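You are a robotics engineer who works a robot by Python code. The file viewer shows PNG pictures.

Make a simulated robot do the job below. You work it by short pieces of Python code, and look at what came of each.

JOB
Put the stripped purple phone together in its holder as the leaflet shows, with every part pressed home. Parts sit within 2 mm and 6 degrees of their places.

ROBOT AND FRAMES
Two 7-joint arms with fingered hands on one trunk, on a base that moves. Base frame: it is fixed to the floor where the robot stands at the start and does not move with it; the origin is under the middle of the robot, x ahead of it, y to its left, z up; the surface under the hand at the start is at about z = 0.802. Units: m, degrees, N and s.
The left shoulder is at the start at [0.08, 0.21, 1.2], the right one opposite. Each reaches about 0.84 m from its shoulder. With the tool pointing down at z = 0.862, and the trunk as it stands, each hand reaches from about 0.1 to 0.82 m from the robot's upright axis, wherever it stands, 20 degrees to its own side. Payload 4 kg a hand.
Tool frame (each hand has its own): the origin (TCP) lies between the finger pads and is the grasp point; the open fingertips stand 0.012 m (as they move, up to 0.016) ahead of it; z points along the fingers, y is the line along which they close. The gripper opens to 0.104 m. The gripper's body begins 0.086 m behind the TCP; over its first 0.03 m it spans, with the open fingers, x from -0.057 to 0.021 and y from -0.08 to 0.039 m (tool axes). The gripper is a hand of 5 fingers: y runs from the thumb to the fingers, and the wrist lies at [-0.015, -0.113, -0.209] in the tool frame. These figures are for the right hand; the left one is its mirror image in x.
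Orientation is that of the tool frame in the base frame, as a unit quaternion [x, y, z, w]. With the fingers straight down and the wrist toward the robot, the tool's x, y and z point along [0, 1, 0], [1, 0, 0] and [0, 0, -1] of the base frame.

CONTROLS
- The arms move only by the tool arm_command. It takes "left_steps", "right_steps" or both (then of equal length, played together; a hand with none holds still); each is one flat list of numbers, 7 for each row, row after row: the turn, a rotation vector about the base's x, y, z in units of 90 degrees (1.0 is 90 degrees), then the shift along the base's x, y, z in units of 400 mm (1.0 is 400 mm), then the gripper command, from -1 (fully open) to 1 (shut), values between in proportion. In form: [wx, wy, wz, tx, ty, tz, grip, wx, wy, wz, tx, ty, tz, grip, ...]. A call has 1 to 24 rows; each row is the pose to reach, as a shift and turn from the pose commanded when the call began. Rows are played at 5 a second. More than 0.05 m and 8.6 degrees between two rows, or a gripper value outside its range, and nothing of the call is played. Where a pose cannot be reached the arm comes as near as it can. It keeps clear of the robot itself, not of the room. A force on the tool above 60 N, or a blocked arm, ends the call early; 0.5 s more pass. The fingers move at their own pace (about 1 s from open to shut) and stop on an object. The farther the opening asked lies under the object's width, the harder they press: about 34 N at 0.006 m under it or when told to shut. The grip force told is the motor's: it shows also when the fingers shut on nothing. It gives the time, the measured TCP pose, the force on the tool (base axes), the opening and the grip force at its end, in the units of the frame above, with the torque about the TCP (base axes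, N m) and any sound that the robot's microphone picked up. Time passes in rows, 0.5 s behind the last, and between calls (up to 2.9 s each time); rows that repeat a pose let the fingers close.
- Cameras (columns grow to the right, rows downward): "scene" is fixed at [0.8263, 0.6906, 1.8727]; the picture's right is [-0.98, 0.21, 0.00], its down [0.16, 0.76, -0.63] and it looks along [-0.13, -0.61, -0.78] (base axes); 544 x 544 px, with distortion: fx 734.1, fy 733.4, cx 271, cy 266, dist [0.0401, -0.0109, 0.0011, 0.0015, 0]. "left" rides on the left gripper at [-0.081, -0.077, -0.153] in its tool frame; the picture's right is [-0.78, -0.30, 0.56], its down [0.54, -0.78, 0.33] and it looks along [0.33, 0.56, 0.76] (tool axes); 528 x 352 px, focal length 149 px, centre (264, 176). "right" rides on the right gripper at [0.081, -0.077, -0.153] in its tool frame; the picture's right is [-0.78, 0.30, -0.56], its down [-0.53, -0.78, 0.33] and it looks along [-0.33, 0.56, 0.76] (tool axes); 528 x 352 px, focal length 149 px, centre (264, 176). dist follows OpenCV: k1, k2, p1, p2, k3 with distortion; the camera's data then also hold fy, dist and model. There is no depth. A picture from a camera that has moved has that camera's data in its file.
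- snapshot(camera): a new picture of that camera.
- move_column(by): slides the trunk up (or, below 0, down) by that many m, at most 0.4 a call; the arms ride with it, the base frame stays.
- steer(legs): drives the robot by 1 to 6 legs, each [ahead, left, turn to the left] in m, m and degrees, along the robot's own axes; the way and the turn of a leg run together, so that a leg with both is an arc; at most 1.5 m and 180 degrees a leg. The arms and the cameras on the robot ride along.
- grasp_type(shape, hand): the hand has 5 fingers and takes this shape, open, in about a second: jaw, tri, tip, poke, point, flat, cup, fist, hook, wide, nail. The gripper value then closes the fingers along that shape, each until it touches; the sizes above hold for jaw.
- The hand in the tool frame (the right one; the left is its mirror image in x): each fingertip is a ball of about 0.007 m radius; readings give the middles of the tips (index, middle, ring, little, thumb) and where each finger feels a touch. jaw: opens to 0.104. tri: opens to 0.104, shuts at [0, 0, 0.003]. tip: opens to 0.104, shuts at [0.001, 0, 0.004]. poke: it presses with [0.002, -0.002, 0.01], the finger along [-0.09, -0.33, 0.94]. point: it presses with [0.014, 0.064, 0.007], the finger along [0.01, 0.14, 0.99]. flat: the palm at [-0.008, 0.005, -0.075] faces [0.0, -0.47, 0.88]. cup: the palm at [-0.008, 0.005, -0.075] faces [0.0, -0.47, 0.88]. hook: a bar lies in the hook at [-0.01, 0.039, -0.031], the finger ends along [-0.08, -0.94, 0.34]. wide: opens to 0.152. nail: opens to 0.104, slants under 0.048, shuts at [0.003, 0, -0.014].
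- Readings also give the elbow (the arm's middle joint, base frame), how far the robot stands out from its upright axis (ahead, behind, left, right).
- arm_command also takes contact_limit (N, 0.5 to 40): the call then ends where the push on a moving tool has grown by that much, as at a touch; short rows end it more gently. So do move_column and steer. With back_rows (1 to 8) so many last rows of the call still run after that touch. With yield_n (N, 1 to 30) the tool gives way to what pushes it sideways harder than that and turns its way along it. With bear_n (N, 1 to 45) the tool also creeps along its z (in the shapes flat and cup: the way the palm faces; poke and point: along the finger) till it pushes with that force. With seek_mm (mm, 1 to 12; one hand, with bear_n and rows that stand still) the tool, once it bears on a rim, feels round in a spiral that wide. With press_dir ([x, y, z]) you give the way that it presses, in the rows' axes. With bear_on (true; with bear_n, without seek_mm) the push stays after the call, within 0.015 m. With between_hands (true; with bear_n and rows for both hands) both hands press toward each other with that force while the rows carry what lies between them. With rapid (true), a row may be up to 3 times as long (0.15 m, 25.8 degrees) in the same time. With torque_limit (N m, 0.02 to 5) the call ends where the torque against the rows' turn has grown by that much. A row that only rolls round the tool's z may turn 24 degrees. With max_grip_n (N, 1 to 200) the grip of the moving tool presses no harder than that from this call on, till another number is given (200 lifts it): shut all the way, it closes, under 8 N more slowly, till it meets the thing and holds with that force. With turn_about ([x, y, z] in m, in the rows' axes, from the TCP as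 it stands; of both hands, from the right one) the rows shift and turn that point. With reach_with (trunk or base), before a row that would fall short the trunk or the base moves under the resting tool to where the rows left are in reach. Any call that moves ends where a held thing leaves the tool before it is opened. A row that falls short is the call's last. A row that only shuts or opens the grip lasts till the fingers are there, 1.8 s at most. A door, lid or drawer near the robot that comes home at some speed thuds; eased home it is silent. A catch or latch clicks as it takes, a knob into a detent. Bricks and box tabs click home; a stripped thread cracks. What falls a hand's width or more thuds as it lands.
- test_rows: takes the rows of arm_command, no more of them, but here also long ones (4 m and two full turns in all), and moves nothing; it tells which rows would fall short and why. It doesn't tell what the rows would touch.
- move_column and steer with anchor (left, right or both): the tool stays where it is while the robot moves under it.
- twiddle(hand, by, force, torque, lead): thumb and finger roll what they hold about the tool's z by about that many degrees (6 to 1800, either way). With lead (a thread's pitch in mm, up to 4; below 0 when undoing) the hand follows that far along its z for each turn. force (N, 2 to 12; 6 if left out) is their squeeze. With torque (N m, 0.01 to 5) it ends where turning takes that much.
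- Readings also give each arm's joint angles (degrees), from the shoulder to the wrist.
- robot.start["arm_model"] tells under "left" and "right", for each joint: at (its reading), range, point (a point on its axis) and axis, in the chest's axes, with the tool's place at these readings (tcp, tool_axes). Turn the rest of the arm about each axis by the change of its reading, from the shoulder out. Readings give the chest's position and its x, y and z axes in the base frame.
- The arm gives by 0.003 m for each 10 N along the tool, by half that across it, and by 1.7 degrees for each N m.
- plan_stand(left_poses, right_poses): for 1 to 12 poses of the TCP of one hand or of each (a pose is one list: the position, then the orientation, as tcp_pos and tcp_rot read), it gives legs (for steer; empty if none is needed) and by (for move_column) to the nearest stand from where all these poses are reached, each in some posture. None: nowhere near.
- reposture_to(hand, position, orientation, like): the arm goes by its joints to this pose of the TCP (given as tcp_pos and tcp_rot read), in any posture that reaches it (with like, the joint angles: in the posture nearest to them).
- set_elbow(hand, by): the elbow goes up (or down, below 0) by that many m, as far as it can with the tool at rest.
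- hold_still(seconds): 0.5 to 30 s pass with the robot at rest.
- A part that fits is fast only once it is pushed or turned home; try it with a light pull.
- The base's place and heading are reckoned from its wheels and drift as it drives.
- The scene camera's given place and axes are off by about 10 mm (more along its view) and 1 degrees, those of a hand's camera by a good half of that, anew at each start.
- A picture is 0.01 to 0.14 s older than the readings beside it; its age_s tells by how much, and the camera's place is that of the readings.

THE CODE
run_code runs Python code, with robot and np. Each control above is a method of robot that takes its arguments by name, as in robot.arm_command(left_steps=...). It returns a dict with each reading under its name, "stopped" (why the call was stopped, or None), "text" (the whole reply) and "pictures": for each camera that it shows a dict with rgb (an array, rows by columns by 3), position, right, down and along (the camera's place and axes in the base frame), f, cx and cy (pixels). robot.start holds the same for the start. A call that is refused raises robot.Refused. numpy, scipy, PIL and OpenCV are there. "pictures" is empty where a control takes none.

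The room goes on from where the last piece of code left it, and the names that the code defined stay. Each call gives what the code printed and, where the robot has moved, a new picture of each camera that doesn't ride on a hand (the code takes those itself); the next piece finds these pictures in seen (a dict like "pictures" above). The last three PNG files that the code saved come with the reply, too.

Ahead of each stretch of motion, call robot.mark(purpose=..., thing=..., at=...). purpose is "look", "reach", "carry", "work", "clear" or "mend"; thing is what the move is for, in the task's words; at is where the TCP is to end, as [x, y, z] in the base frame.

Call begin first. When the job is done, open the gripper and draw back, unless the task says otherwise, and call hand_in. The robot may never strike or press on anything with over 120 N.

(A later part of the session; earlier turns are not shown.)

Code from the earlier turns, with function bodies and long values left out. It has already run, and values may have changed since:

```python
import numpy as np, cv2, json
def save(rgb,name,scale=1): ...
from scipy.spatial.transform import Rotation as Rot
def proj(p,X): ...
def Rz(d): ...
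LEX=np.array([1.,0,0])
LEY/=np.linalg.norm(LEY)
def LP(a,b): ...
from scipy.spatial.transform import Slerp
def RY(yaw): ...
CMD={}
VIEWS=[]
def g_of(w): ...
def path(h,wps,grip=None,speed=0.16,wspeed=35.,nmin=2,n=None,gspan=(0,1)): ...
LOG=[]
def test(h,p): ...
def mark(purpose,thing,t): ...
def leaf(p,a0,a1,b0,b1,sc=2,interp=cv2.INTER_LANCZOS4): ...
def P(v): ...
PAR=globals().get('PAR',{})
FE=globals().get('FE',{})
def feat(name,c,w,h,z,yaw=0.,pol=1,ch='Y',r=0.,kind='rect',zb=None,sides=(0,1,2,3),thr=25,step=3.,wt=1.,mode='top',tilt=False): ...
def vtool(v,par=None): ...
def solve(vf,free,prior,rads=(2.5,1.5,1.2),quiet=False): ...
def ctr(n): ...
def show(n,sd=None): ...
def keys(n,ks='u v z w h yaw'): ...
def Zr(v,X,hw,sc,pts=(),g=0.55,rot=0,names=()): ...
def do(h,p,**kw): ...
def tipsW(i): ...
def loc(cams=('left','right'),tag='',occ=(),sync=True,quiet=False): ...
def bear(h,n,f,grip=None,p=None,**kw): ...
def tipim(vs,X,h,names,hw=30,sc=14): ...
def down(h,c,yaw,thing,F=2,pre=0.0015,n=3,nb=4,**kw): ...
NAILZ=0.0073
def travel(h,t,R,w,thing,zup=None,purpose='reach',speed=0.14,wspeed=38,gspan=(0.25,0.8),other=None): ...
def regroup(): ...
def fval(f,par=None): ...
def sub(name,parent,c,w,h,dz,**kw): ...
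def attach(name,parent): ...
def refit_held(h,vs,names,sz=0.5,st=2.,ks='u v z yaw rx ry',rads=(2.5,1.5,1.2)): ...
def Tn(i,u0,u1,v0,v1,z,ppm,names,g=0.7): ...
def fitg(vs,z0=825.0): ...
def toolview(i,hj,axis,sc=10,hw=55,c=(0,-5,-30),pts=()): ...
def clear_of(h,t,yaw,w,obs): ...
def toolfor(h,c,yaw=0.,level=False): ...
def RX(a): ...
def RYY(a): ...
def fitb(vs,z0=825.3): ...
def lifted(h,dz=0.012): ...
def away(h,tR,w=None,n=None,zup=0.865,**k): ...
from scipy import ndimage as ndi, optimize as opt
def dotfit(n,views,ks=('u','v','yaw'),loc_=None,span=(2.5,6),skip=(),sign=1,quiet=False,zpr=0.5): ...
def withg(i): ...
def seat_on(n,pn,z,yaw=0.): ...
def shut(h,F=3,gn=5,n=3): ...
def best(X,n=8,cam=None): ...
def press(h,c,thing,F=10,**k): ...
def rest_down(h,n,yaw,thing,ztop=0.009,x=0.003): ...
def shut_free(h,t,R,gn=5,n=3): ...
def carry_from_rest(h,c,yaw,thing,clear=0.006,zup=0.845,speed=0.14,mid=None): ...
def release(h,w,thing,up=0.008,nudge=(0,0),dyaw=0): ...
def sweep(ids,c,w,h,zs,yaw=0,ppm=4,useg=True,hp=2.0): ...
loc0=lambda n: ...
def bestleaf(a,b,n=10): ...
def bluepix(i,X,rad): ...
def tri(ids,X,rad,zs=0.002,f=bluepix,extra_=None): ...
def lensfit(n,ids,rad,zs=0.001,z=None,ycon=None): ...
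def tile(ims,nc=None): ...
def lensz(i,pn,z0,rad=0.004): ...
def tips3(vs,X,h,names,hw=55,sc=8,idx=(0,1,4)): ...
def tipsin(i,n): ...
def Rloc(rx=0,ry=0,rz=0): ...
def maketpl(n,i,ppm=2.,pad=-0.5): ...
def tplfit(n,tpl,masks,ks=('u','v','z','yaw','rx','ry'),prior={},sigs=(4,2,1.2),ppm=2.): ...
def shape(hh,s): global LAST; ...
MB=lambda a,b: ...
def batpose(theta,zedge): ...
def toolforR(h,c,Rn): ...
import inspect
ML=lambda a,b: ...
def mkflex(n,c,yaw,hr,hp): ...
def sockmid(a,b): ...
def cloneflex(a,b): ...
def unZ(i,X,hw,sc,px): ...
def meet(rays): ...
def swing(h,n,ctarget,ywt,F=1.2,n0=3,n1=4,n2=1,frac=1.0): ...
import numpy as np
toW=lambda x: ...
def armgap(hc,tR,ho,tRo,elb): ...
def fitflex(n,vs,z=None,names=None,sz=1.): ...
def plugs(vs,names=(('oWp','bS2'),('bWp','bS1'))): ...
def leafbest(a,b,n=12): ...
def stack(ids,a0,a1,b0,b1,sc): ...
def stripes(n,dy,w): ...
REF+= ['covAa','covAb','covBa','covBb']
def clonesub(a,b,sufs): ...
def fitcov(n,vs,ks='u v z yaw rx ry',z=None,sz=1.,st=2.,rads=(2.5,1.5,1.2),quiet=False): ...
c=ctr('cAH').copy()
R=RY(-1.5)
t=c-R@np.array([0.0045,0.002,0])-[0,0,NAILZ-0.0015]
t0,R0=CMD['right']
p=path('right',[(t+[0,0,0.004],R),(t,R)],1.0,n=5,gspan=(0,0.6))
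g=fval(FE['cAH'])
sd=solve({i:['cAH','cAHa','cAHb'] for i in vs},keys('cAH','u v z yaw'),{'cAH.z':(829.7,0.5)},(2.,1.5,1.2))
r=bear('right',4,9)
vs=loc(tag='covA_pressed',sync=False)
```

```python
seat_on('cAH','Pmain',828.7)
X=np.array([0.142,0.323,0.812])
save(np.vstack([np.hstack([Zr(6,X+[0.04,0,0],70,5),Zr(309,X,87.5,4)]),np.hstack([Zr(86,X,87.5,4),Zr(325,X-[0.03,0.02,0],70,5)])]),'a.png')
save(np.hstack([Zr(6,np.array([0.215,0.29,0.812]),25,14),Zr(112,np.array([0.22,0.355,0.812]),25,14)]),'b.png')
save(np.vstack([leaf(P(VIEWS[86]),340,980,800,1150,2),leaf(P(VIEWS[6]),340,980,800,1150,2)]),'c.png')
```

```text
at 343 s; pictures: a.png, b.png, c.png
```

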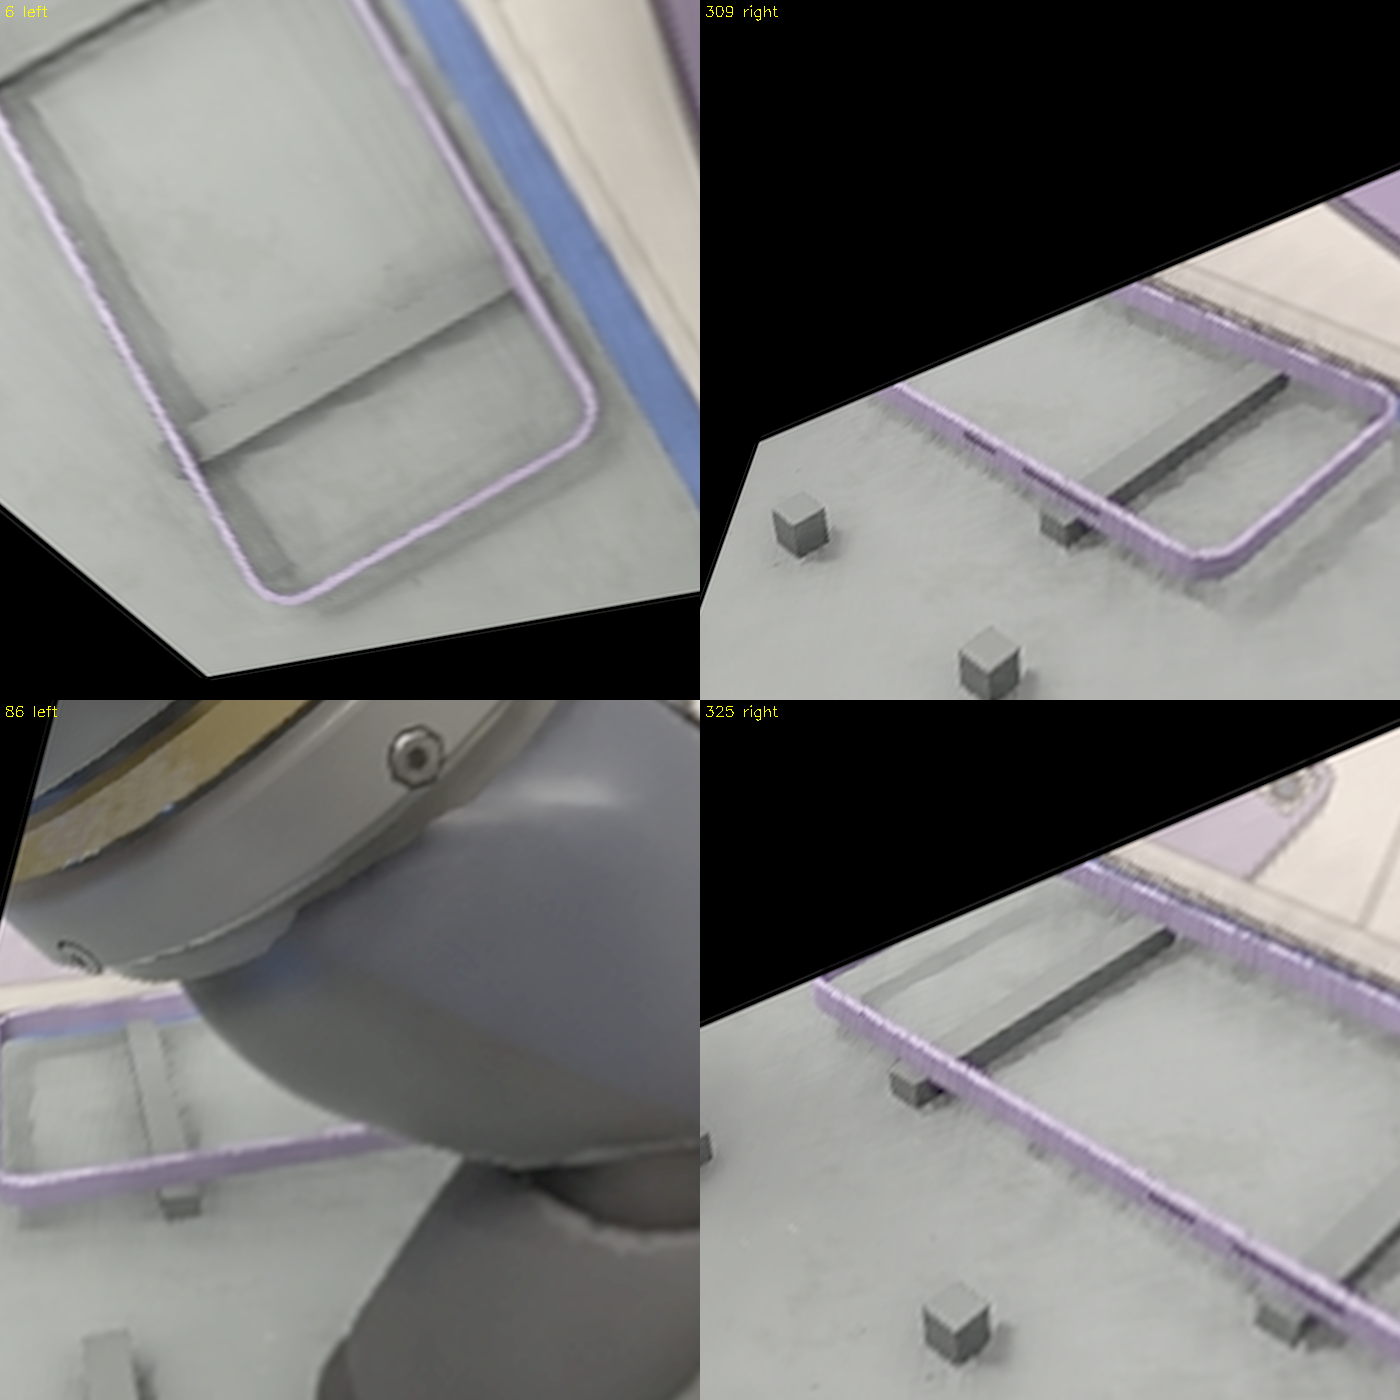

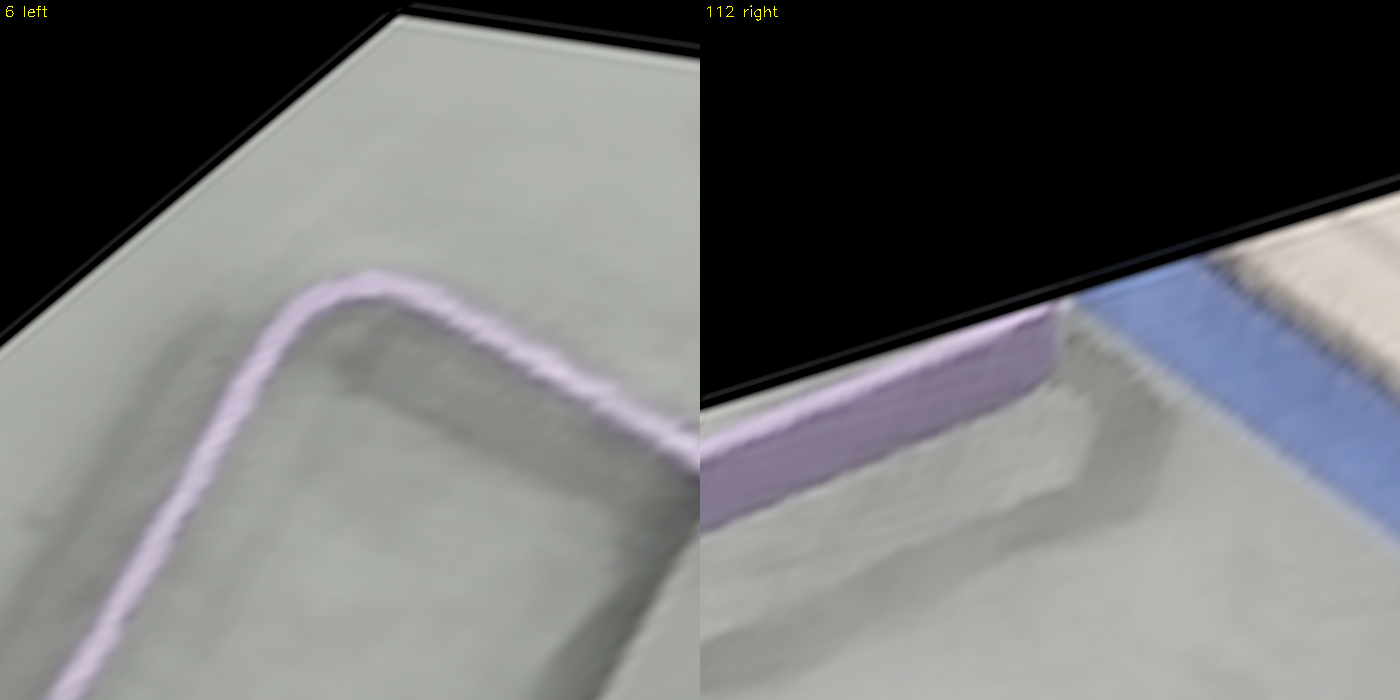

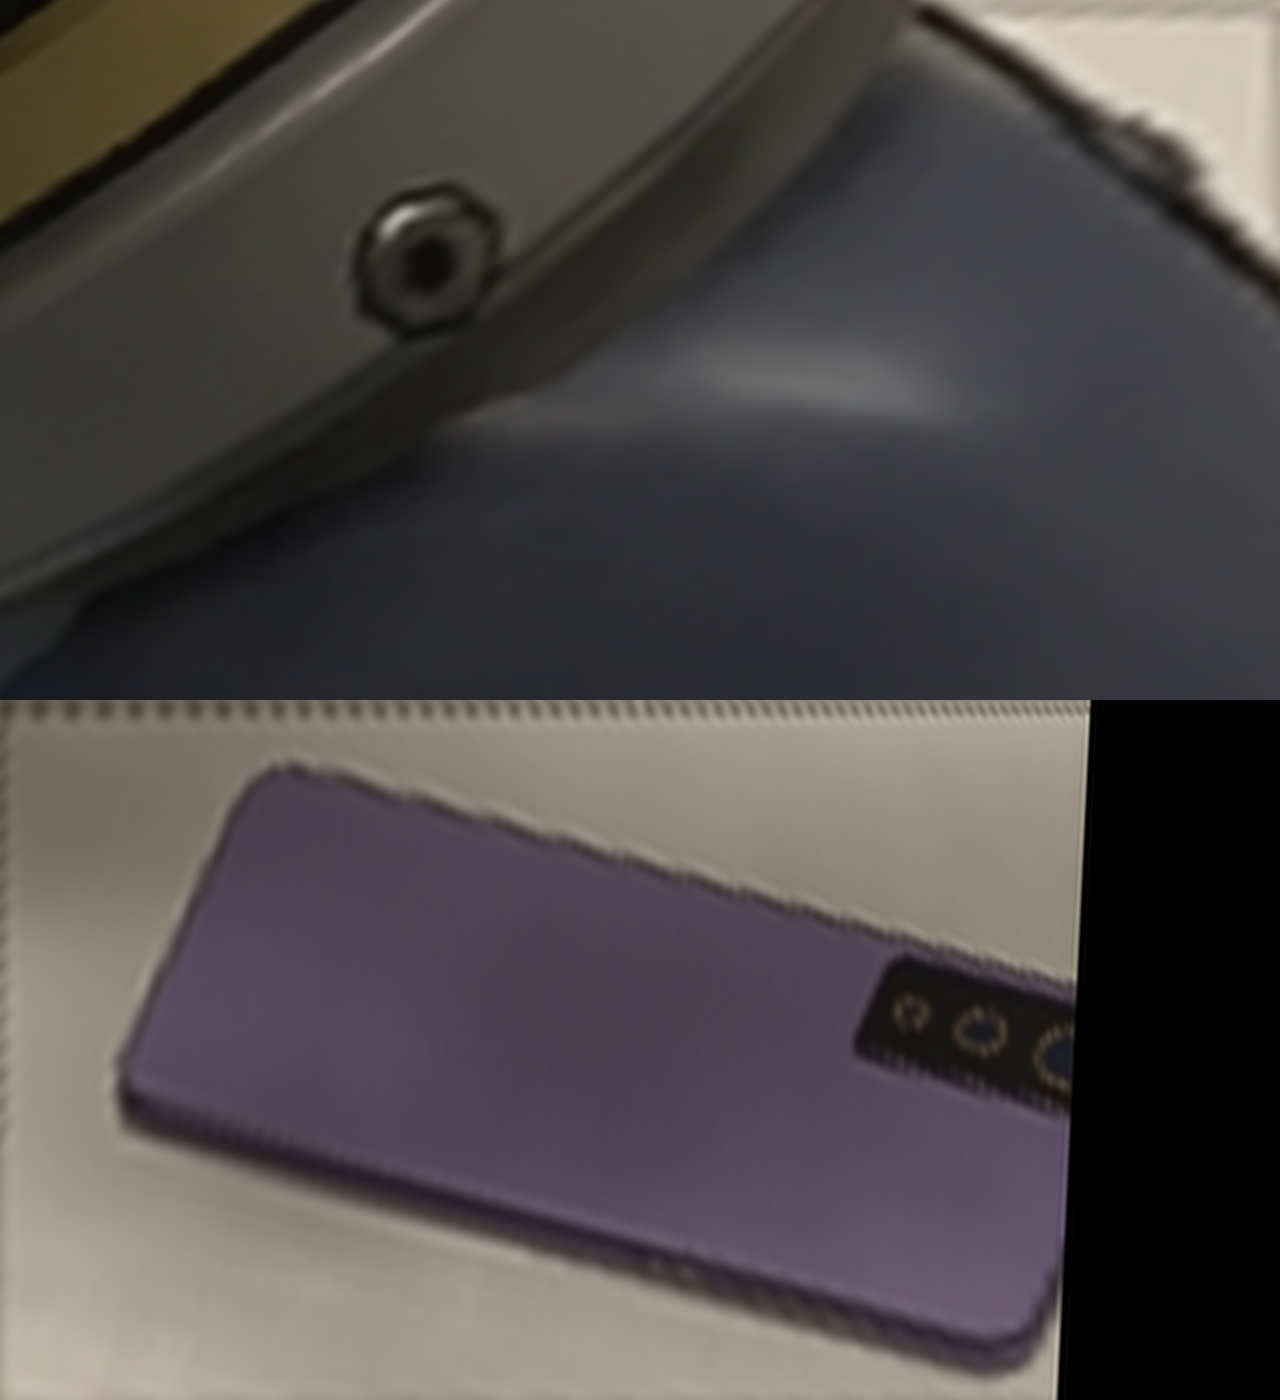

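```python
print(FE['back']); print(FE['Pout']); print(FE['lens']); show('back'); show('lens')
for n in ('c1','c2','c3','c4','c5','c6','hold'): show(n)
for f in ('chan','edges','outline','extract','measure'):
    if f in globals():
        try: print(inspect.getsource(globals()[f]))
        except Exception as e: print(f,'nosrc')
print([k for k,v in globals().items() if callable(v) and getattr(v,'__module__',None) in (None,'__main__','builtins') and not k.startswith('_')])
```

```text
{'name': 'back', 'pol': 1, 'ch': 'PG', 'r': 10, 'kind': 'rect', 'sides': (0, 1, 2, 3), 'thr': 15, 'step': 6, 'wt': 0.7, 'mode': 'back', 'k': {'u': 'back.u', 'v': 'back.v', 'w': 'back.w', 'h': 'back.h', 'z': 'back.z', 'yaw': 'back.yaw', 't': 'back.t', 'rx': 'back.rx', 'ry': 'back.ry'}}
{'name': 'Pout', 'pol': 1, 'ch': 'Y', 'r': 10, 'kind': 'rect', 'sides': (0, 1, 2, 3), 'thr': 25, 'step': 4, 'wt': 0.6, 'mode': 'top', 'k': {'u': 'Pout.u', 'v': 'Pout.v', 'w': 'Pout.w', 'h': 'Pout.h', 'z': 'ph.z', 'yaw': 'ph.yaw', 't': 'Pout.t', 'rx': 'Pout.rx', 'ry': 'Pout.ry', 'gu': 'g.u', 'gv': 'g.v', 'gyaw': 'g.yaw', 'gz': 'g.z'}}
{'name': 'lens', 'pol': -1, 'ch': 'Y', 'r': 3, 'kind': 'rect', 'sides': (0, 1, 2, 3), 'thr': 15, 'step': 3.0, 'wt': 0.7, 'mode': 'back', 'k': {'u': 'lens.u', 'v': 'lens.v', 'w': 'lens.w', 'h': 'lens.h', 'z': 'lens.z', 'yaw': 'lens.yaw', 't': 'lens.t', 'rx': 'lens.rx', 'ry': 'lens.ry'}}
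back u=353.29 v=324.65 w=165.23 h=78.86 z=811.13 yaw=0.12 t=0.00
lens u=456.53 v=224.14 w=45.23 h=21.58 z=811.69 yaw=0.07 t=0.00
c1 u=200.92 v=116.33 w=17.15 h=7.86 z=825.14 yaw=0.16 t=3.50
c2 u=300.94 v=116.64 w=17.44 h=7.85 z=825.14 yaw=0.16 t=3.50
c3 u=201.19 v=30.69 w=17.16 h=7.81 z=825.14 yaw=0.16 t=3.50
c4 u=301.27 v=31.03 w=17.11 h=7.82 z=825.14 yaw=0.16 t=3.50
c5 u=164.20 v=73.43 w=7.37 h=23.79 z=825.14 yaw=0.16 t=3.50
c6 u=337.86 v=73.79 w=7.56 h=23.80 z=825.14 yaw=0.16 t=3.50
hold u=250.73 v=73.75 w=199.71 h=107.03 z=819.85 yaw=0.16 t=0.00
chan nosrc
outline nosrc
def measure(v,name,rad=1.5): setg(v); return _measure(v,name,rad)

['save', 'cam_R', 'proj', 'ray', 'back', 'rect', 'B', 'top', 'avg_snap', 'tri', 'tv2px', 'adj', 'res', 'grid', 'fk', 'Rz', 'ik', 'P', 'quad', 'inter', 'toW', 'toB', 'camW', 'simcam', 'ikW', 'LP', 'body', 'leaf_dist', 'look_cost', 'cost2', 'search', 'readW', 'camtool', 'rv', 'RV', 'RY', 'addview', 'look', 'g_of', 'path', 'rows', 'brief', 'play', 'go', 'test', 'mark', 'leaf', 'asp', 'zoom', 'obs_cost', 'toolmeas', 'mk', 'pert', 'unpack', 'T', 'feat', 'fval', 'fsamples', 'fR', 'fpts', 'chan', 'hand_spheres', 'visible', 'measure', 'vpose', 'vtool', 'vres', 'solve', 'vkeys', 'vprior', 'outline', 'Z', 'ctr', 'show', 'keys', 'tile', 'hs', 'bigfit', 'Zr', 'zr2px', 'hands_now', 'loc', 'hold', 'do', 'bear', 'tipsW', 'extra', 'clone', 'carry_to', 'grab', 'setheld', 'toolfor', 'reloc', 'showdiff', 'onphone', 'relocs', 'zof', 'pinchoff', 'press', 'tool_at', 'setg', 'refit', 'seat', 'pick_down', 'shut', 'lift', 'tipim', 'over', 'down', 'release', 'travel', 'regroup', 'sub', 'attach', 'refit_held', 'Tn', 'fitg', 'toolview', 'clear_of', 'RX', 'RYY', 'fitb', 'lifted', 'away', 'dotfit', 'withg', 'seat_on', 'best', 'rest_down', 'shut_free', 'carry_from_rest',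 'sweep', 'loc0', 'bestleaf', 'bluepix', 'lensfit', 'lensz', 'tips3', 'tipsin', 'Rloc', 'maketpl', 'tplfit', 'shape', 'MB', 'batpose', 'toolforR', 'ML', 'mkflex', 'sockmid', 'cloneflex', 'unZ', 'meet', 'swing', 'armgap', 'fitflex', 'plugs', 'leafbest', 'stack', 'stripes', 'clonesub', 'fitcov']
at 343 s; pictures: none, as the robot has not moved
```

```python
def ringpts(w,h,r=8.,step=5.):
    P_=[];N_=[]
    for x in np.arange(-w/2+r+2,w/2-r-1.9,step):
        for s in (1,-1): P_.append([x,s*h/2]); N_.append([0,s])
    for y in np.arange(-h/2+r+2,h/2-r-1.9,step):
        for s in (1,-1): P_.append([s*w/2,y]); N_.append([s,0])
    return np.array(P_),np.array(N_,float)
RP,RN=ringpts(164.,77.); RS=np.where(RN!=0,0,RP)
def ringcorners(g):
    base=RS+RN*[g['w']/2,g['h']/2]; out=[]
    for di,dz in ((0,0),(0,-g['H']),(-g['T'],0),(-g['T'],-g['H'])): out.append(np.c_[base+RN*di,np.full(len(RS),dz)])
    L=np.stack(out,1); Rm=Rz(g['yaw'])@Rot.from_rotvec(np.radians([g['rx'],g['ry'],0])).as_matrix()
    return (L@Rm.T+[g['u'],g['v'],g['z']])/1000,np.c_[-RN[:,1],RN[:,0],0*RN[:,0]]@Rm.T
def ringmeas(i,g,rad=2.5,thr=8):
    v=VIEWS[i]; rgb=P(v)['rgb'].astype(float); I=((rgb[...,0]+rgb[...,2])/2-rgb[...,1])/(rgb.mean(2)+25)*200
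    X,Tg=ringcorners(g); out=[]; H_,W_=I.shape
    for j in range(len(X)):
        if (X[j,0]-v['pose']['position'])@v['pose']['along']<0.02: continue
        q=proj(v['pose'],X[j]); c=q.mean(0); tg=proj(v['pose'],X[j].mean(0)+Tg[j]*0.001)[0]-proj(v['pose'],X[j].mean(0))[0]; sc=np.linalg.norm(tg); tg/=sc; n=np.array([-tg[1],tg[0]])
        if not(6<c[0]<W_-6 and 6<c[1]<H_-6): continue
        d=(q-c)@n; s=np.arange(d.min()-rad-3,d.max()+rad+3,0.25); k=np.linspace(-2,2,5)*min(sc,1.5)
        pts=c+s[:,None,None]*n+k[None,:,None]*tg
        if pts.min()<0 or pts[...,0].max()>W_-1 or pts[...,1].max()>H_-1: continue
        pr=ndi.map_coordinates(I,[pts[...,1],pts[...,0]],order=1).mean(1); m=np.argmax(np.where((s>d.min()-rad/2)&(s<d.max()+rad/2),pr,-99)); b0,b1=pr[:5].mean(),pr[-5:].mean(); pk=pr[m]
        if pk-max(b0,b1)<thr or pk<6 or abs(b0-b1)>0.6*(pk-min(b0,b1)): continue
        a=m
        while a>0 and pr[a]>(pk+b0)/2: a-=1
        b=m
        while b<len(s)-1 and pr[b]>(pk+b1)/2: b+=1
        if a==0 or b==len(s)-1: continue
        e0=np.interp((pk+b0)/2,pr[a:a+2],s[a:a+2]); e1=np.interp(-(pk+b1)/2,-pr[b-1:b+1],s[b-1:b+1])
        if abs((e0+e1)/2)>rad or abs((e1-e0)-np.ptp(d))>3: continue
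        out.append((j,c,n,e0,e1))
    return out
def ringfit(g,vs,ks='u v z yaw',prior={},rads=(5,3,2),ww=0.4):
    g=dict(g); ks=ks.split()
    for rad in rads:
        M={i:ringmeas(i,g,rad) for i in vs}
        def res(x):
            gg=dict(g); gg.update(zip(ks,x)); X,_=ringcorners(gg); o=[]
            for i,m in M.items():
                if not m: continue
                j=[a[0] for a in m]; c=np.array([a[1] for a in m]); n=np.array([a[2] for a in m]); e=np.array([a[3:] for a in m])
                q=proj(VIEWS[i]['pose'],X[j].reshape(-1,3)).reshape(-1,4,2); d=((q-c[:,None])*n[:,None]).sum(2); lo,hi=d.min(1),d.max(1)
                o+=[((lo+hi)/2-e.mean(1))/0.2,ww*(np.hypot(hi-lo,1.8)-(e[:,1]-e[:,0]))/0.4*((hi-lo)>2.5)]
            return np.concatenate(o+[[(gg[k]-m)/s for k,(m,s) in prior.items()]])
        r=opt.least_squares(res,[g[k] for k in ks],loss='soft_l1',f_scale=1.); g.update(zip(ks,map(float,r.x)))
    sd=np.sqrt(np.diag(np.linalg.pinv(r.jac.T@r.jac)))*2
    print({i:len(m) for i,m in M.items()},' '.join(f'{k}={g[k]:.2f}±{s:.2f}' for k,s in zip(ks,sd)),'med',round(float(np.median(abs(r.fun)))*0.2,2)); return g
def ringset(n,g):
    if n not in FE: feat(n,(g['u'],g['v']),g['w'],g['h'],g['z'],g['yaw'],1,'PG',r=8.5,zb=g['H'],mode='sil'); feat(n+'I',(g['u'],g['v']),g['w'],g['h'],g['z'],g['yaw'],-1,'PG',r=7.)
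    for k in ('u','v','w','h','z','yaw','rx','ry'): PAR[n+'.'+k]=g[k]; PAR[n+'I.'+k]=g[k]-(2*g['T'] if k in 'wh' else 0)
    PAR[n+'.t']=g['H']
G0=dict(u=142.,v=323.,w=165.,h=78.,z=816.5,yaw=0.,rx=0.,ry=0.,H=6.3,T=1.7)
rv_=[6,309,311,306,325,326,328,86,84,82,88,173,171,112,110,114,107,249,251]
G0=ringfit(G0,rv_,'u v z yaw',rads=(7,5,3)); G0=ringfit(G0,rv_,'u v z yaw w h H T',rads=(3,2)); ringset('rim',G0)
save(np.vstack([np.hstack([Zr(6,X+[0.04,0,0],70,5,names=['rim','rimI']),Zr(309,X,87.5,4,names=['rim','rimI'])]),np.hstack([Zr(86,X,87.5,4,names=['rim','rimI']),Zr(325,X-[0.03,0.02,0],70,5,names=['rim','rimI'])])]),'a.png')
```

```text
{6: 53, 309: 40, 311: 40, 306: 44, 325: 66, 326: 68, 328: 62, 86: 36, 84: 36, 82: 39, 88: 43, 173: 69, 171: 69, 112: 0, 110: 0, 114: 6, 107: 7, 249: 78, 251: 79} u=138.07±0.05 v=322.01±0.06 z=815.48±0.06 yaw=0.21±0.05 med 0.12
{6: 66, 309: 40, 311: 40, 306: 44, 325: 66, 326: 68, 328: 62, 86: 36, 84: 36, 82: 39, 88: 43, 173: 69, 171: 70, 112: 0, 110: 0, 114: 7, 107: 8, 249: 80, 251: 80} u=138.10±0.04 v=321.74±0.07 z=815.63±0.15 yaw=0.24±0.05 w=165.17±0.26 h=77.51±0.27 H=6.34±0.27 T=1.72±0.25 med 0.12
at 343 s; pictures: a.png
```

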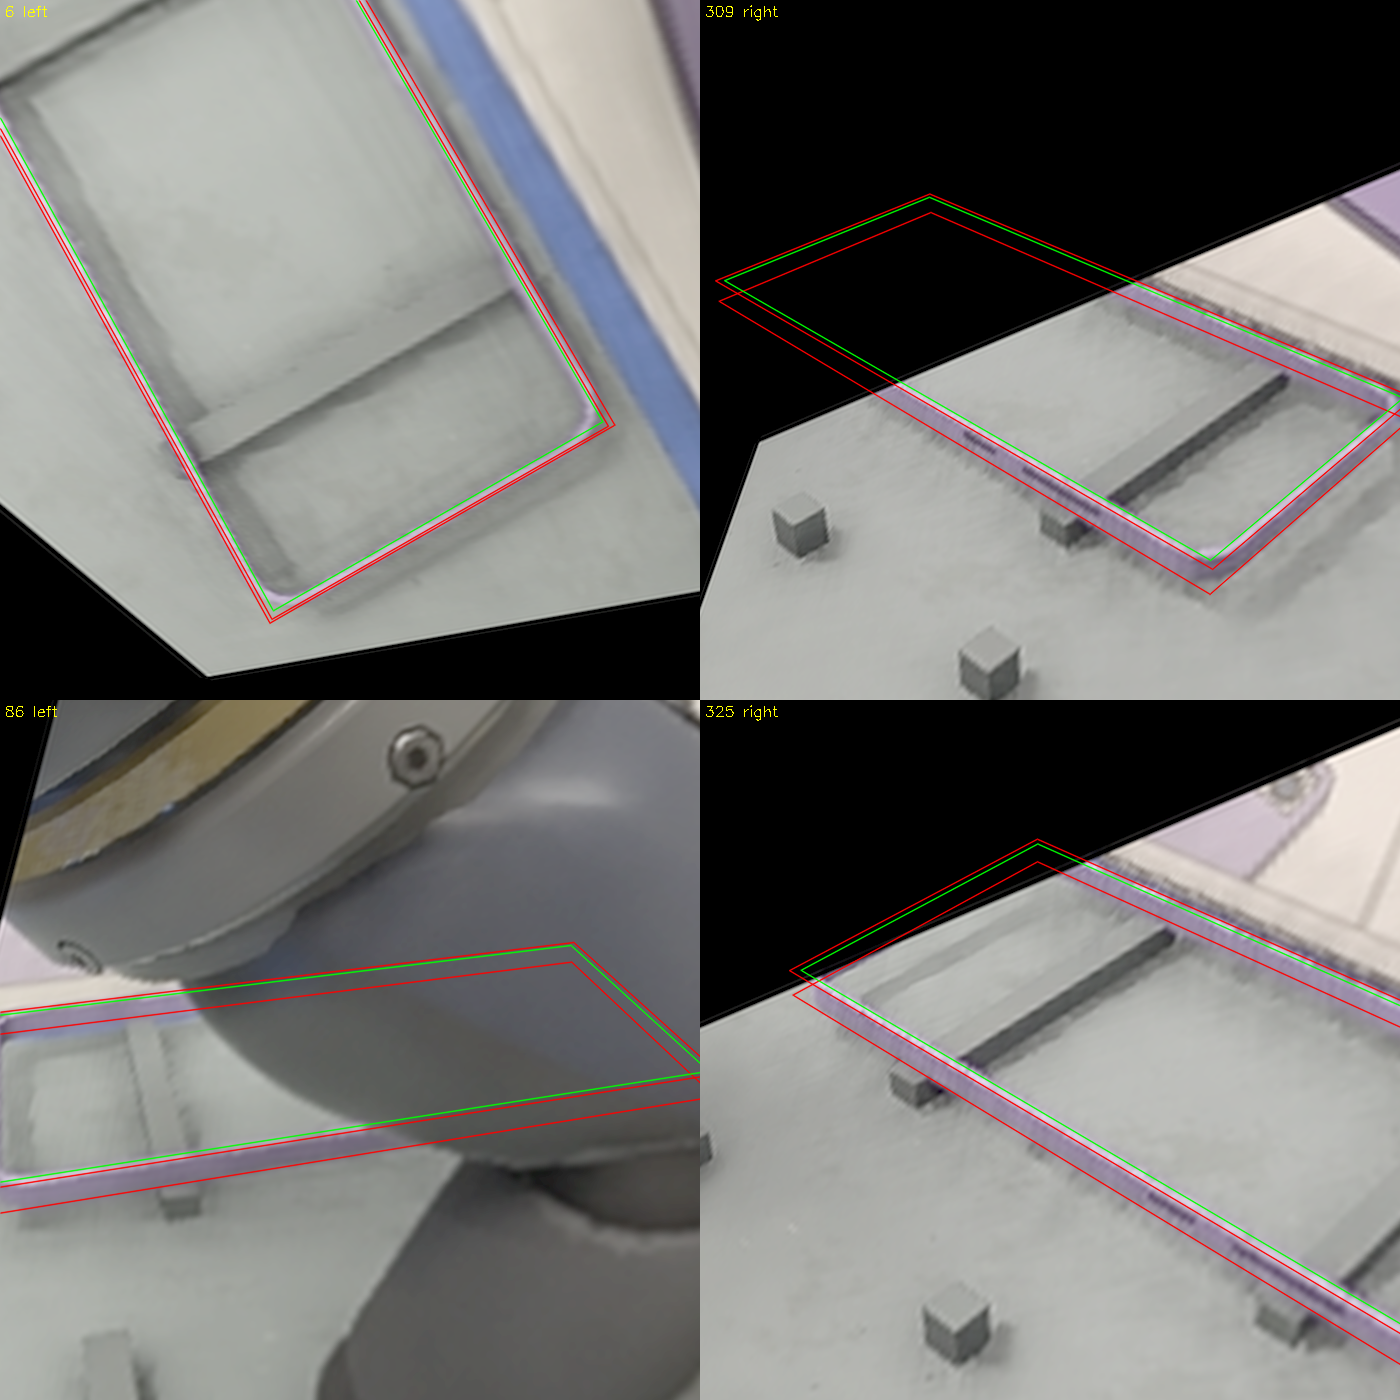

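```python
print(LP(0,0),LEX,LEY, LP(820,1150))
nL=np.cross(LEX,LEY); nL=-nL if nL[1]>0 else nL; print(nL)
for z in (0.805,0.815,0.83,0.85,0.88,0.91,0.95):
    P0=np.asarray(LP(0,0)); print(z,[round(float((P0[1]-(nL[0]*(u-P0[0])+nL[2]*(z-P0[2]))/nL[1])*1000),1) for u in (0.138,0.353)])
for r in LOG:
    for h in ('left','right'):
        if r.get(h+'_shape') in ('tri','tip'): print(round(r['time'],1),h,r[h+'_shape'],r[h+'_gripper_width'],r[h+'_gripper_force'],[list((np.array(r[h+'_fingertips'][k])*1000).round(1)) for k in (0,1,4)],r.get(h+'_touch') and [None if a is None else [round(b*1000,1) for b in a] for a in r[h+'_touch']])
```

```text
[0.049 0.526 1.062] [1. 0. 0.] [ 0.         -0.49105947 -0.87112605] [0.254      0.3848204  0.81155126]
[-0.         -0.87112605  0.49105947]
0.805 [381.1, 381.1]
0.815 [386.8, 386.8]
0.83 [395.2, 395.2]
0.85 [406.5, 406.5]
0.88 [423.4, 423.4]
0.91 [440.3, 440.3]
0.95 [462.9, 462.9]
212.4 left tri 0.0963 0.0 [[np.float64(-8.0), np.float64(58.4), np.float64(3.1)], [np.float64(9.0), np.float64(55.7), np.float64(3.2)], [np.float64(-1.8), np.float64(-55.8), np.float64(2.7)]] None
216.5 left tri 0.0755 0.1 [[np.float64(-8.3), np.float64(44.4), np.float64(4.2)], [np.float64(8.9), np.float64(44.1), np.float64(4.3)], [np.float64(-0.1), np.float64(-44.4), np.float64(2.8)]] None
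217.8 left tri 0.0755 0.0 [[np.float64(-8.3), np.float64(44.4), np.float64(4.2)], [np.float64(8.9), np.float64(44.1), np.float64(4.3)], [np.float64(-0.1), np.float64(-44.4), np.float64(2.8)]] None
219.7 left tri 0.052 10.1 [[np.float64(-8.2), np.float64(31.5), np.float64(4.2)], [np.float64(9.4), np.float64(31.5), np.float64(4.0)], [np.float64(0.5), np.float64(-35.6), np.float64(3.0)]] [[-9.4, 27.3, 3.8], [9.2, 27.4, 3.5], None, None, [0.0, -31.3, 5.2]]
220.8 left tri 0.0228 0.0 [[np.float64(-8.8), np.float64(18.9), np.float64(4.0)], [np.float64(8.8), np.float64(18.9), np.float64(3.5)], [np.float64(-0.4), np.float64(-18.4), np.float64(3.2)]] [[-11.9, 20.3, 12.1], None, None, None, None]
225.3 left tri 0.0003 10.1 [[np.float64(-8.2), np.float64(6.5), np.float64(3.2)], [np.float64(8.8), np.float64(1.9), np.float64(3.5)], [np.float64(-0.9), np.float64(-2.3), np.float64(1.0)]] None
226.2 left tri 0.0003 10.1 [[np.float64(-8.2), np.float64(6.5), np.float64(3.2)], [np.float64(8.8), np.float64(1.9), np.float64(3.5)], [np.float64(-0.9), np.float64(-2.3), np.float64(1.0)]] None
226.2 right tri 0.0992 0.0 [[np.float64(7.6), np.float64(58.3), np.float64(2.7)], [np.float64(-9.2), np.float64(53.5), np.float64(4.5)], [np.float64(0.8), np.float64(-57.3), np.float64(2.3)]] None
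227.1 right tri 0.1029 0.0 [[np.float64(8.7), np.float64(56.4), np.float64(2.5)], [np.float64(-8.8), np.float64(59.2), np.float64(4.1)], [np.float64(-0.3), np.float64(-59.6), np.float64(2.9)]] None
229.0 right tri 0.0959 0.1 [[np.float64(7.1), np.float64(55.8), np.float64(4.3)], [np.float64(-8.8), np.float64(55.8), np.float64(4.1)], [np.float64(0.6), np.float64(-57.6), np.float64(1.6)]] None
230.3 right tri 0.0959 0.0 [[np.float64(7.1), np.float64(55.8), np.float64(4.3)], [np.float64(-8.8), np.float64(55.8), np.float64(4.1)], [np.float64(0.6), np.float64(-57.6), np.float64(1.6)]] None
231.6 right tri 0.0818 12.0 [[np.float64(8.6), np.float64(45.3), np.float64(5.5)], [np.float64(-9.2), np.float64(45.5), np.float64(4.1)], [np.float64(-0.1), np.float64(-47.7), np.float64(2.3)]] [[9.1, 43.3, 7.1], [-9.2, 40.6, 3.7], None, None, [0.7, -46.1, 5.0]]
233.0 right tri 0.0803 12.1 [[np.float64(9.3), np.float64(44.9), np.float64(4.3)], [np.float64(-9.2), np.float64(45.5), np.float64(4.1)], [np.float64(-0.2), np.float64(-46.9), np.float64(4.3)]] [[9.0, 40.8, 4.3], [-9.1, 39.6, 3.7], None, None, [-0.1, -41.3, 2.5]]
237.1 right tri 0.0803 11.8 [[np.float64(9.3), np.float64(44.9), np.float64(4.3)], [np.float64(-9.2), np.float64(45.5), np.float64(4.1)], [np.float64(-0.2), np.float64(-46.9), np.float64(4.3)]] [[9.1, 39.5, 3.6], [-9.3, 39.7, 3.9], None, None, [0.1, -42.4, 1.6]]
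238.8 right tri 0.0814 11.5 [[np.float64(7.7), np.float64(44.3), np.float64(5.1)], [np.float64(-9.1), np.float64(44.3), np.float64(4.2)], [np.float64(-0.7), np.float64(-47.4), np.float64(3.3)]] [[7.7, 38.7, 4.9], [-9.3, 40.2, 4.0], None, None, [-1.5, -43.3, 1.7]]
240.7 right tri 0.0913 0.0 [[np.float64(8.4), np.float64(51.8), np.float64(5.2)], [np.float64(-9.1), np.float64(51.2), np.float64(4.6)], [np.float64(-0.2), np.float64(-54.1), np.float64(2.9)]] None
at 343 s; pictures: none, as the robot has not moved
```

```python
tR=(np.array([0.402,0.168,0.848]),RY(0)); mark('clear','large cover',tR[0])
r=do('right',away('right',tR,zup=0.850,speed=0.13))
c=np.array([G0['u'],G0['v'],G0['z']])/1000; R=RY(G0['yaw']); t=c+[0,-0.0005,0.001]+[0,0,0.018]
mark('reach','rim frame',t-[0,0,0.018])
shape('left','tri')
t0,R0=CMD['left']
p=path('left',[(np.r_[t0[:2]*.25+t[:2]*.75,0.862],Slerp([0,1],Rot.from_matrix([R0,R]))(.8).as_matrix()),(t+[0,-0.003,0.012],R),(t,R)],g_of(0.086),gspan=(0.1,0.7),speed=0.13)
test('left',p+[(t-[0,0,0.018],R,p[-1][2])])
```

```text
[345.0] right read [403.4 166.6 848.7] [-0.2  0.1  0.3] cmd [402. 168. 848.] [-0. -0. -0.] F [ 1.  -0.8  0.8] w 0.0 gf 5.5 stopped None {}
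left tri [[-0.007, 0.0532, 0.0043], [0.0086, 0.0518, 0.004], [0.0248, -0.0081, -0.0569], [0.0357, -0.0072, -0.0629], [-0.0012, -0.0565, 0.0024]] 0.0948 None
every row is in reach
left fingertips at the last pose, as now bent (base frame): [[0.979, -0.138, 0.814], [0.992, -0.127, 0.813], [0.96, -0.067, 0.873], [0.968, -0.059, 0.879], [0.906, -0.045, 0.815]]
at 347 s; pictures: scene
```

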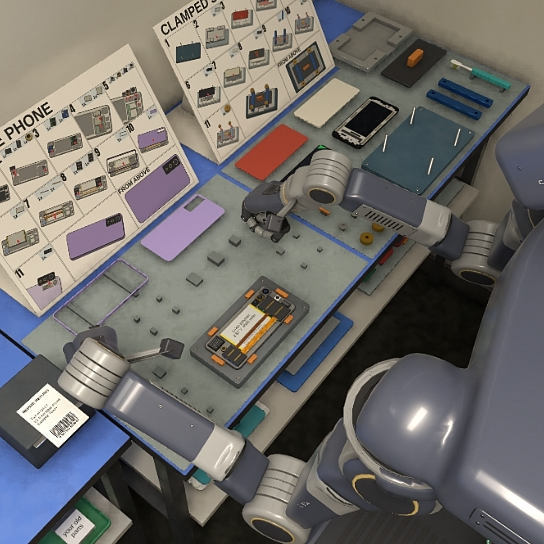

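```python
vs=loc(tag='covers_done'); print(vs)
fitcov('cAH',vs); show('Pmain'); fitcov('cBH',[vs[0]],'u v yaw'); show('Pblue')
save(np.hstack([Zr(vs[0],ctr('Pout'),90,4,names=['cAH','cBH']),Zr(vs[1],ctr('cAH')+[0,0.01,0],45,8,names=['cAH','cAHa','cAHb','Pmain'])]),'a.png')
t0,R0=CMD['left']
p=path('left',[(np.r_[t0[:2]*.25+t[:2]*.75,0.862],Slerp([0,1],Rot.from_matrix([R0,R]))(.8).as_matrix()),(t+[0,-0.003,0.012],R),(t,R)],g_of(0.086),gspan=(0.1,0.7),speed=0.13)
r=do('left',p); print(r['left_fingertips'])
REF+=['cAHa','cAHb','cBHa','cBHb'] if False else []
vs=loc(tag='rim_over'); print(vs)
g=ringfit(G0,[vs[0]],'u v yaw'); print(G0)
save(np.hstack([Zr(vs[0],c+[0.02,0,0],80,4.5,names=['rim','rimI']),cv2.resize(P(VIEWS[vs[0]])['rgb'],(1080,720))]),'b.png')
```

```text
view 347 left: tool [ 21.09 160.71 869.82] [ 1.000e-02 -1.700e-01 -3.293e+01] minus cmd [0.21 0.02 0.01] d [-0.86 -0.28 -0.33 -0.02 -0.04 -0.03] n 209 res 0.08
view 348 right: tool [402.92 166.21 849.94] [-0.72 -0.25  0.22] minus cmd [ 0.92 -1.79  1.94] d [ 0.67 -0.51 -0.1   0.01 -0.04 -0.07] n 151 res 0.1
phone shift [-0.19 -0.2  -0.02]
[347, 348]
fit {347: (47, 0.11), 348: (48, 0.08)}
cAH u=301.91±0.06 v=62.85±0.02 w=30.16 h=49.14 z=828.51±0.11 yaw=-0.11±0.19 t=0.00 rx=-1.05±0.61 ry=-0.50±0.62
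Pmain u=301.84 v=62.65 w=30.55 h=44.63 z=824.10 yaw=0.14 t=0.00
fit {347: (36, 0.06)}
cBH u=186.14±0.11 v=56.57±0.05 w=24.00 h=35.02 z=828.60 yaw=-0.09±0.51 t=0.00
Pblue u=185.85 v=56.87 w=24.77 h=31.65 z=824.10 yaw=0.14 t=0.00
[357.4] left read [137.1 320.4 836.1] [-0.1  0.   0.3] cmd [138.1 321.2 834.6] [ 0.  -0.   0.2] F [ 0.2 -0.1  0.2] w 0.0868 gf 0.1 stopped None {}
[[-0.0093, 0.0503, 0.0035], [0.0098, 0.0491, 0.0028], [0.0255, -0.0068, -0.0561], [0.0354, -0.0079, -0.0619], [-0.0004, -0.0496, 0.0046]]
view 349 left: tool [138.1  321.16 835.34] [-0.11 -0.05  0.26] minus cmd [-0.   -0.08  0.72] d [ 0.1   0.06 -0.09  0.   -0.04  0.05] n 32 res 0.04
view 350 right: tool [403.12 166.29 849.94] [-0.72 -0.21  0.26] minus cmd [0.2  0.09 0.  ] d [ 0.7  -0.41 -0.04  0.01 -0.   -0.04] n 152 res 0.1
phone shift [-0.06 -0.21  0.01]
[349, 350]
{349: 34} u=137.97±0.14 v=321.90±0.13 yaw=0.19±0.16 med 0.06
{'u': 138.09642071339664, 'v': 321.74079222190187, 'w': 165.16944831334288, 'h': 77.51195075397585, 'z': 815.6275884588723, 'yaw': 0.23562430202707202, 'rx': 0.0, 'ry': 0.0, 'H': 6.3422451723969235, 'T': 1.7230333182131103}
at 357 s; pictures: scene, a.png, b.png
```

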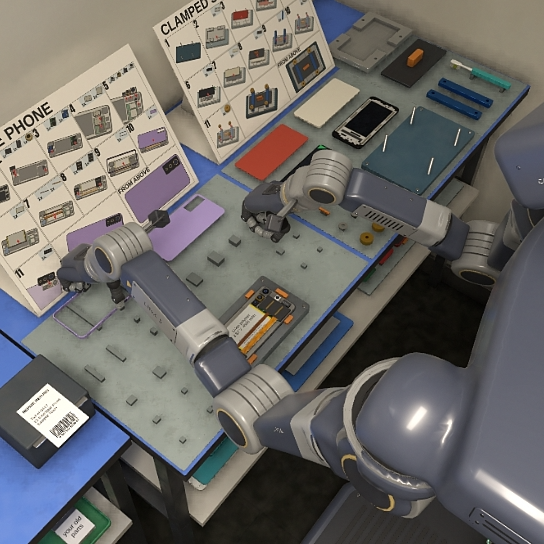

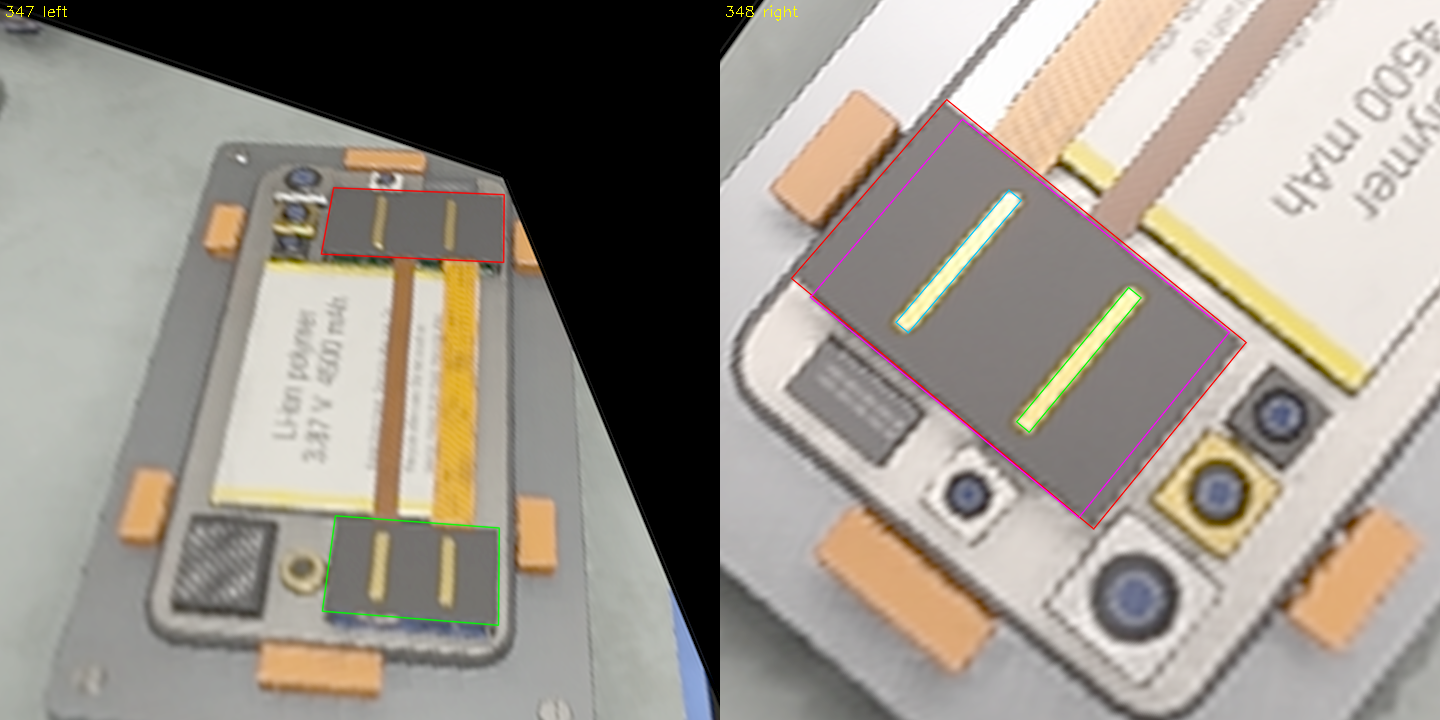

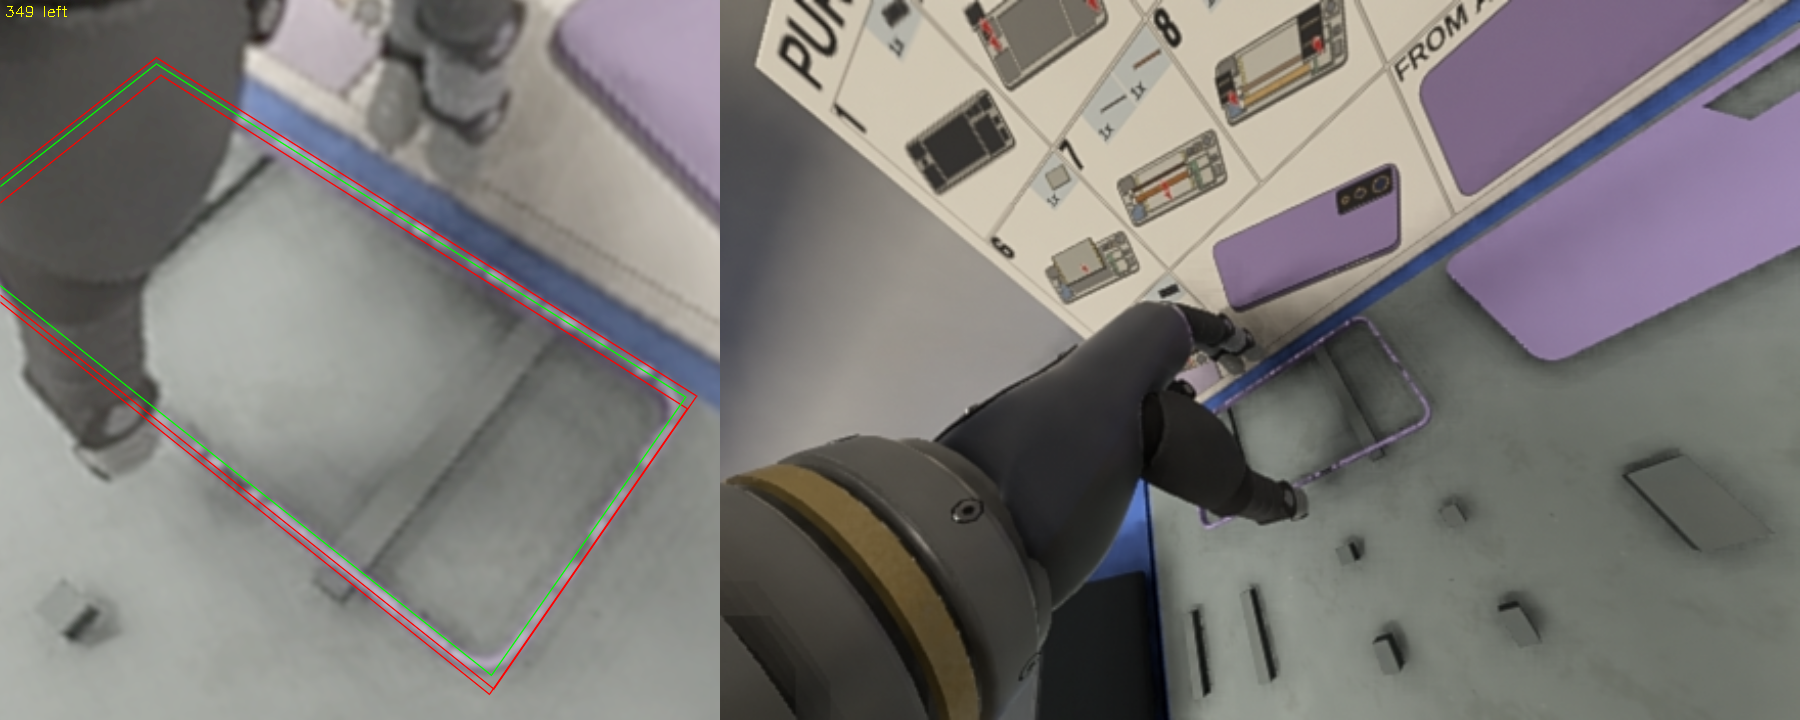

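```python
c=np.array([G0['u'],G0['v']+0.05,G0['z']])/1000; R=RY(G0['yaw']); t=c+[0,0.0003,0.0012]
mark('reach','rim frame',t)
p=path('left',[(t,R)],n=4); r=do('left',p+[p[-1]]); print(r.get('left_touch'))
vs=loc(tag='rim_down'); i=vs[0]; g=ringfit(G0,[i],'u v yaw'); t1,R1=vtool(VIEWS[i]); print('frame in tool',((np.array([g['u'],g['v'],g['z']])/1000-t1)@R1*1000).round(2),tipsW(i)[[0,1,4]]*1000)
GA=g; iA=i
save(Zr(vs[0],c+[0.02,0,0],80,5.5,names=['rim','rimI']),'b.png')
```

```text
[358.5] left read [137.9 321.6 817. ] [0.  0.  0.2] cmd [138.1 322.1 816.8] [0.  0.  0.2] F [-0.8  0.3  0. ] w 0.0853 gf 0.0 stopped None {}
None
view 351 left: tool [138.01 321.25 816.3 ] [ 0.07 -0.07  0.16] minus cmd [-0.09 -0.84 -0.52] d [ 0.11 -0.16 -0.26 -0.   -0.01  0.01] n 28 res 0.04
view 352 right: tool [402.76 166.59 849.15] [-0.75 -0.23  0.23] minus cmd [-0.36  0.3  -0.79] d [ 0.21  0.62 -0.07 -0.    0.03 -0.06] n 156 res 0.1
phone shift [-0.08 -0.2  -0.  ]
{351: 42} u=137.73±0.12 v=321.85±0.13 yaw=0.17±0.15 med 0.11
frame in tool [0.28 0.6  0.68] [[147.1715341  371.58312609 812.87263707]
 [128.7730363  371.33129539 812.15023813]
 [138.15946506 270.75642756 813.24610138]]
at 359 s; pictures: scene, b.png
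```

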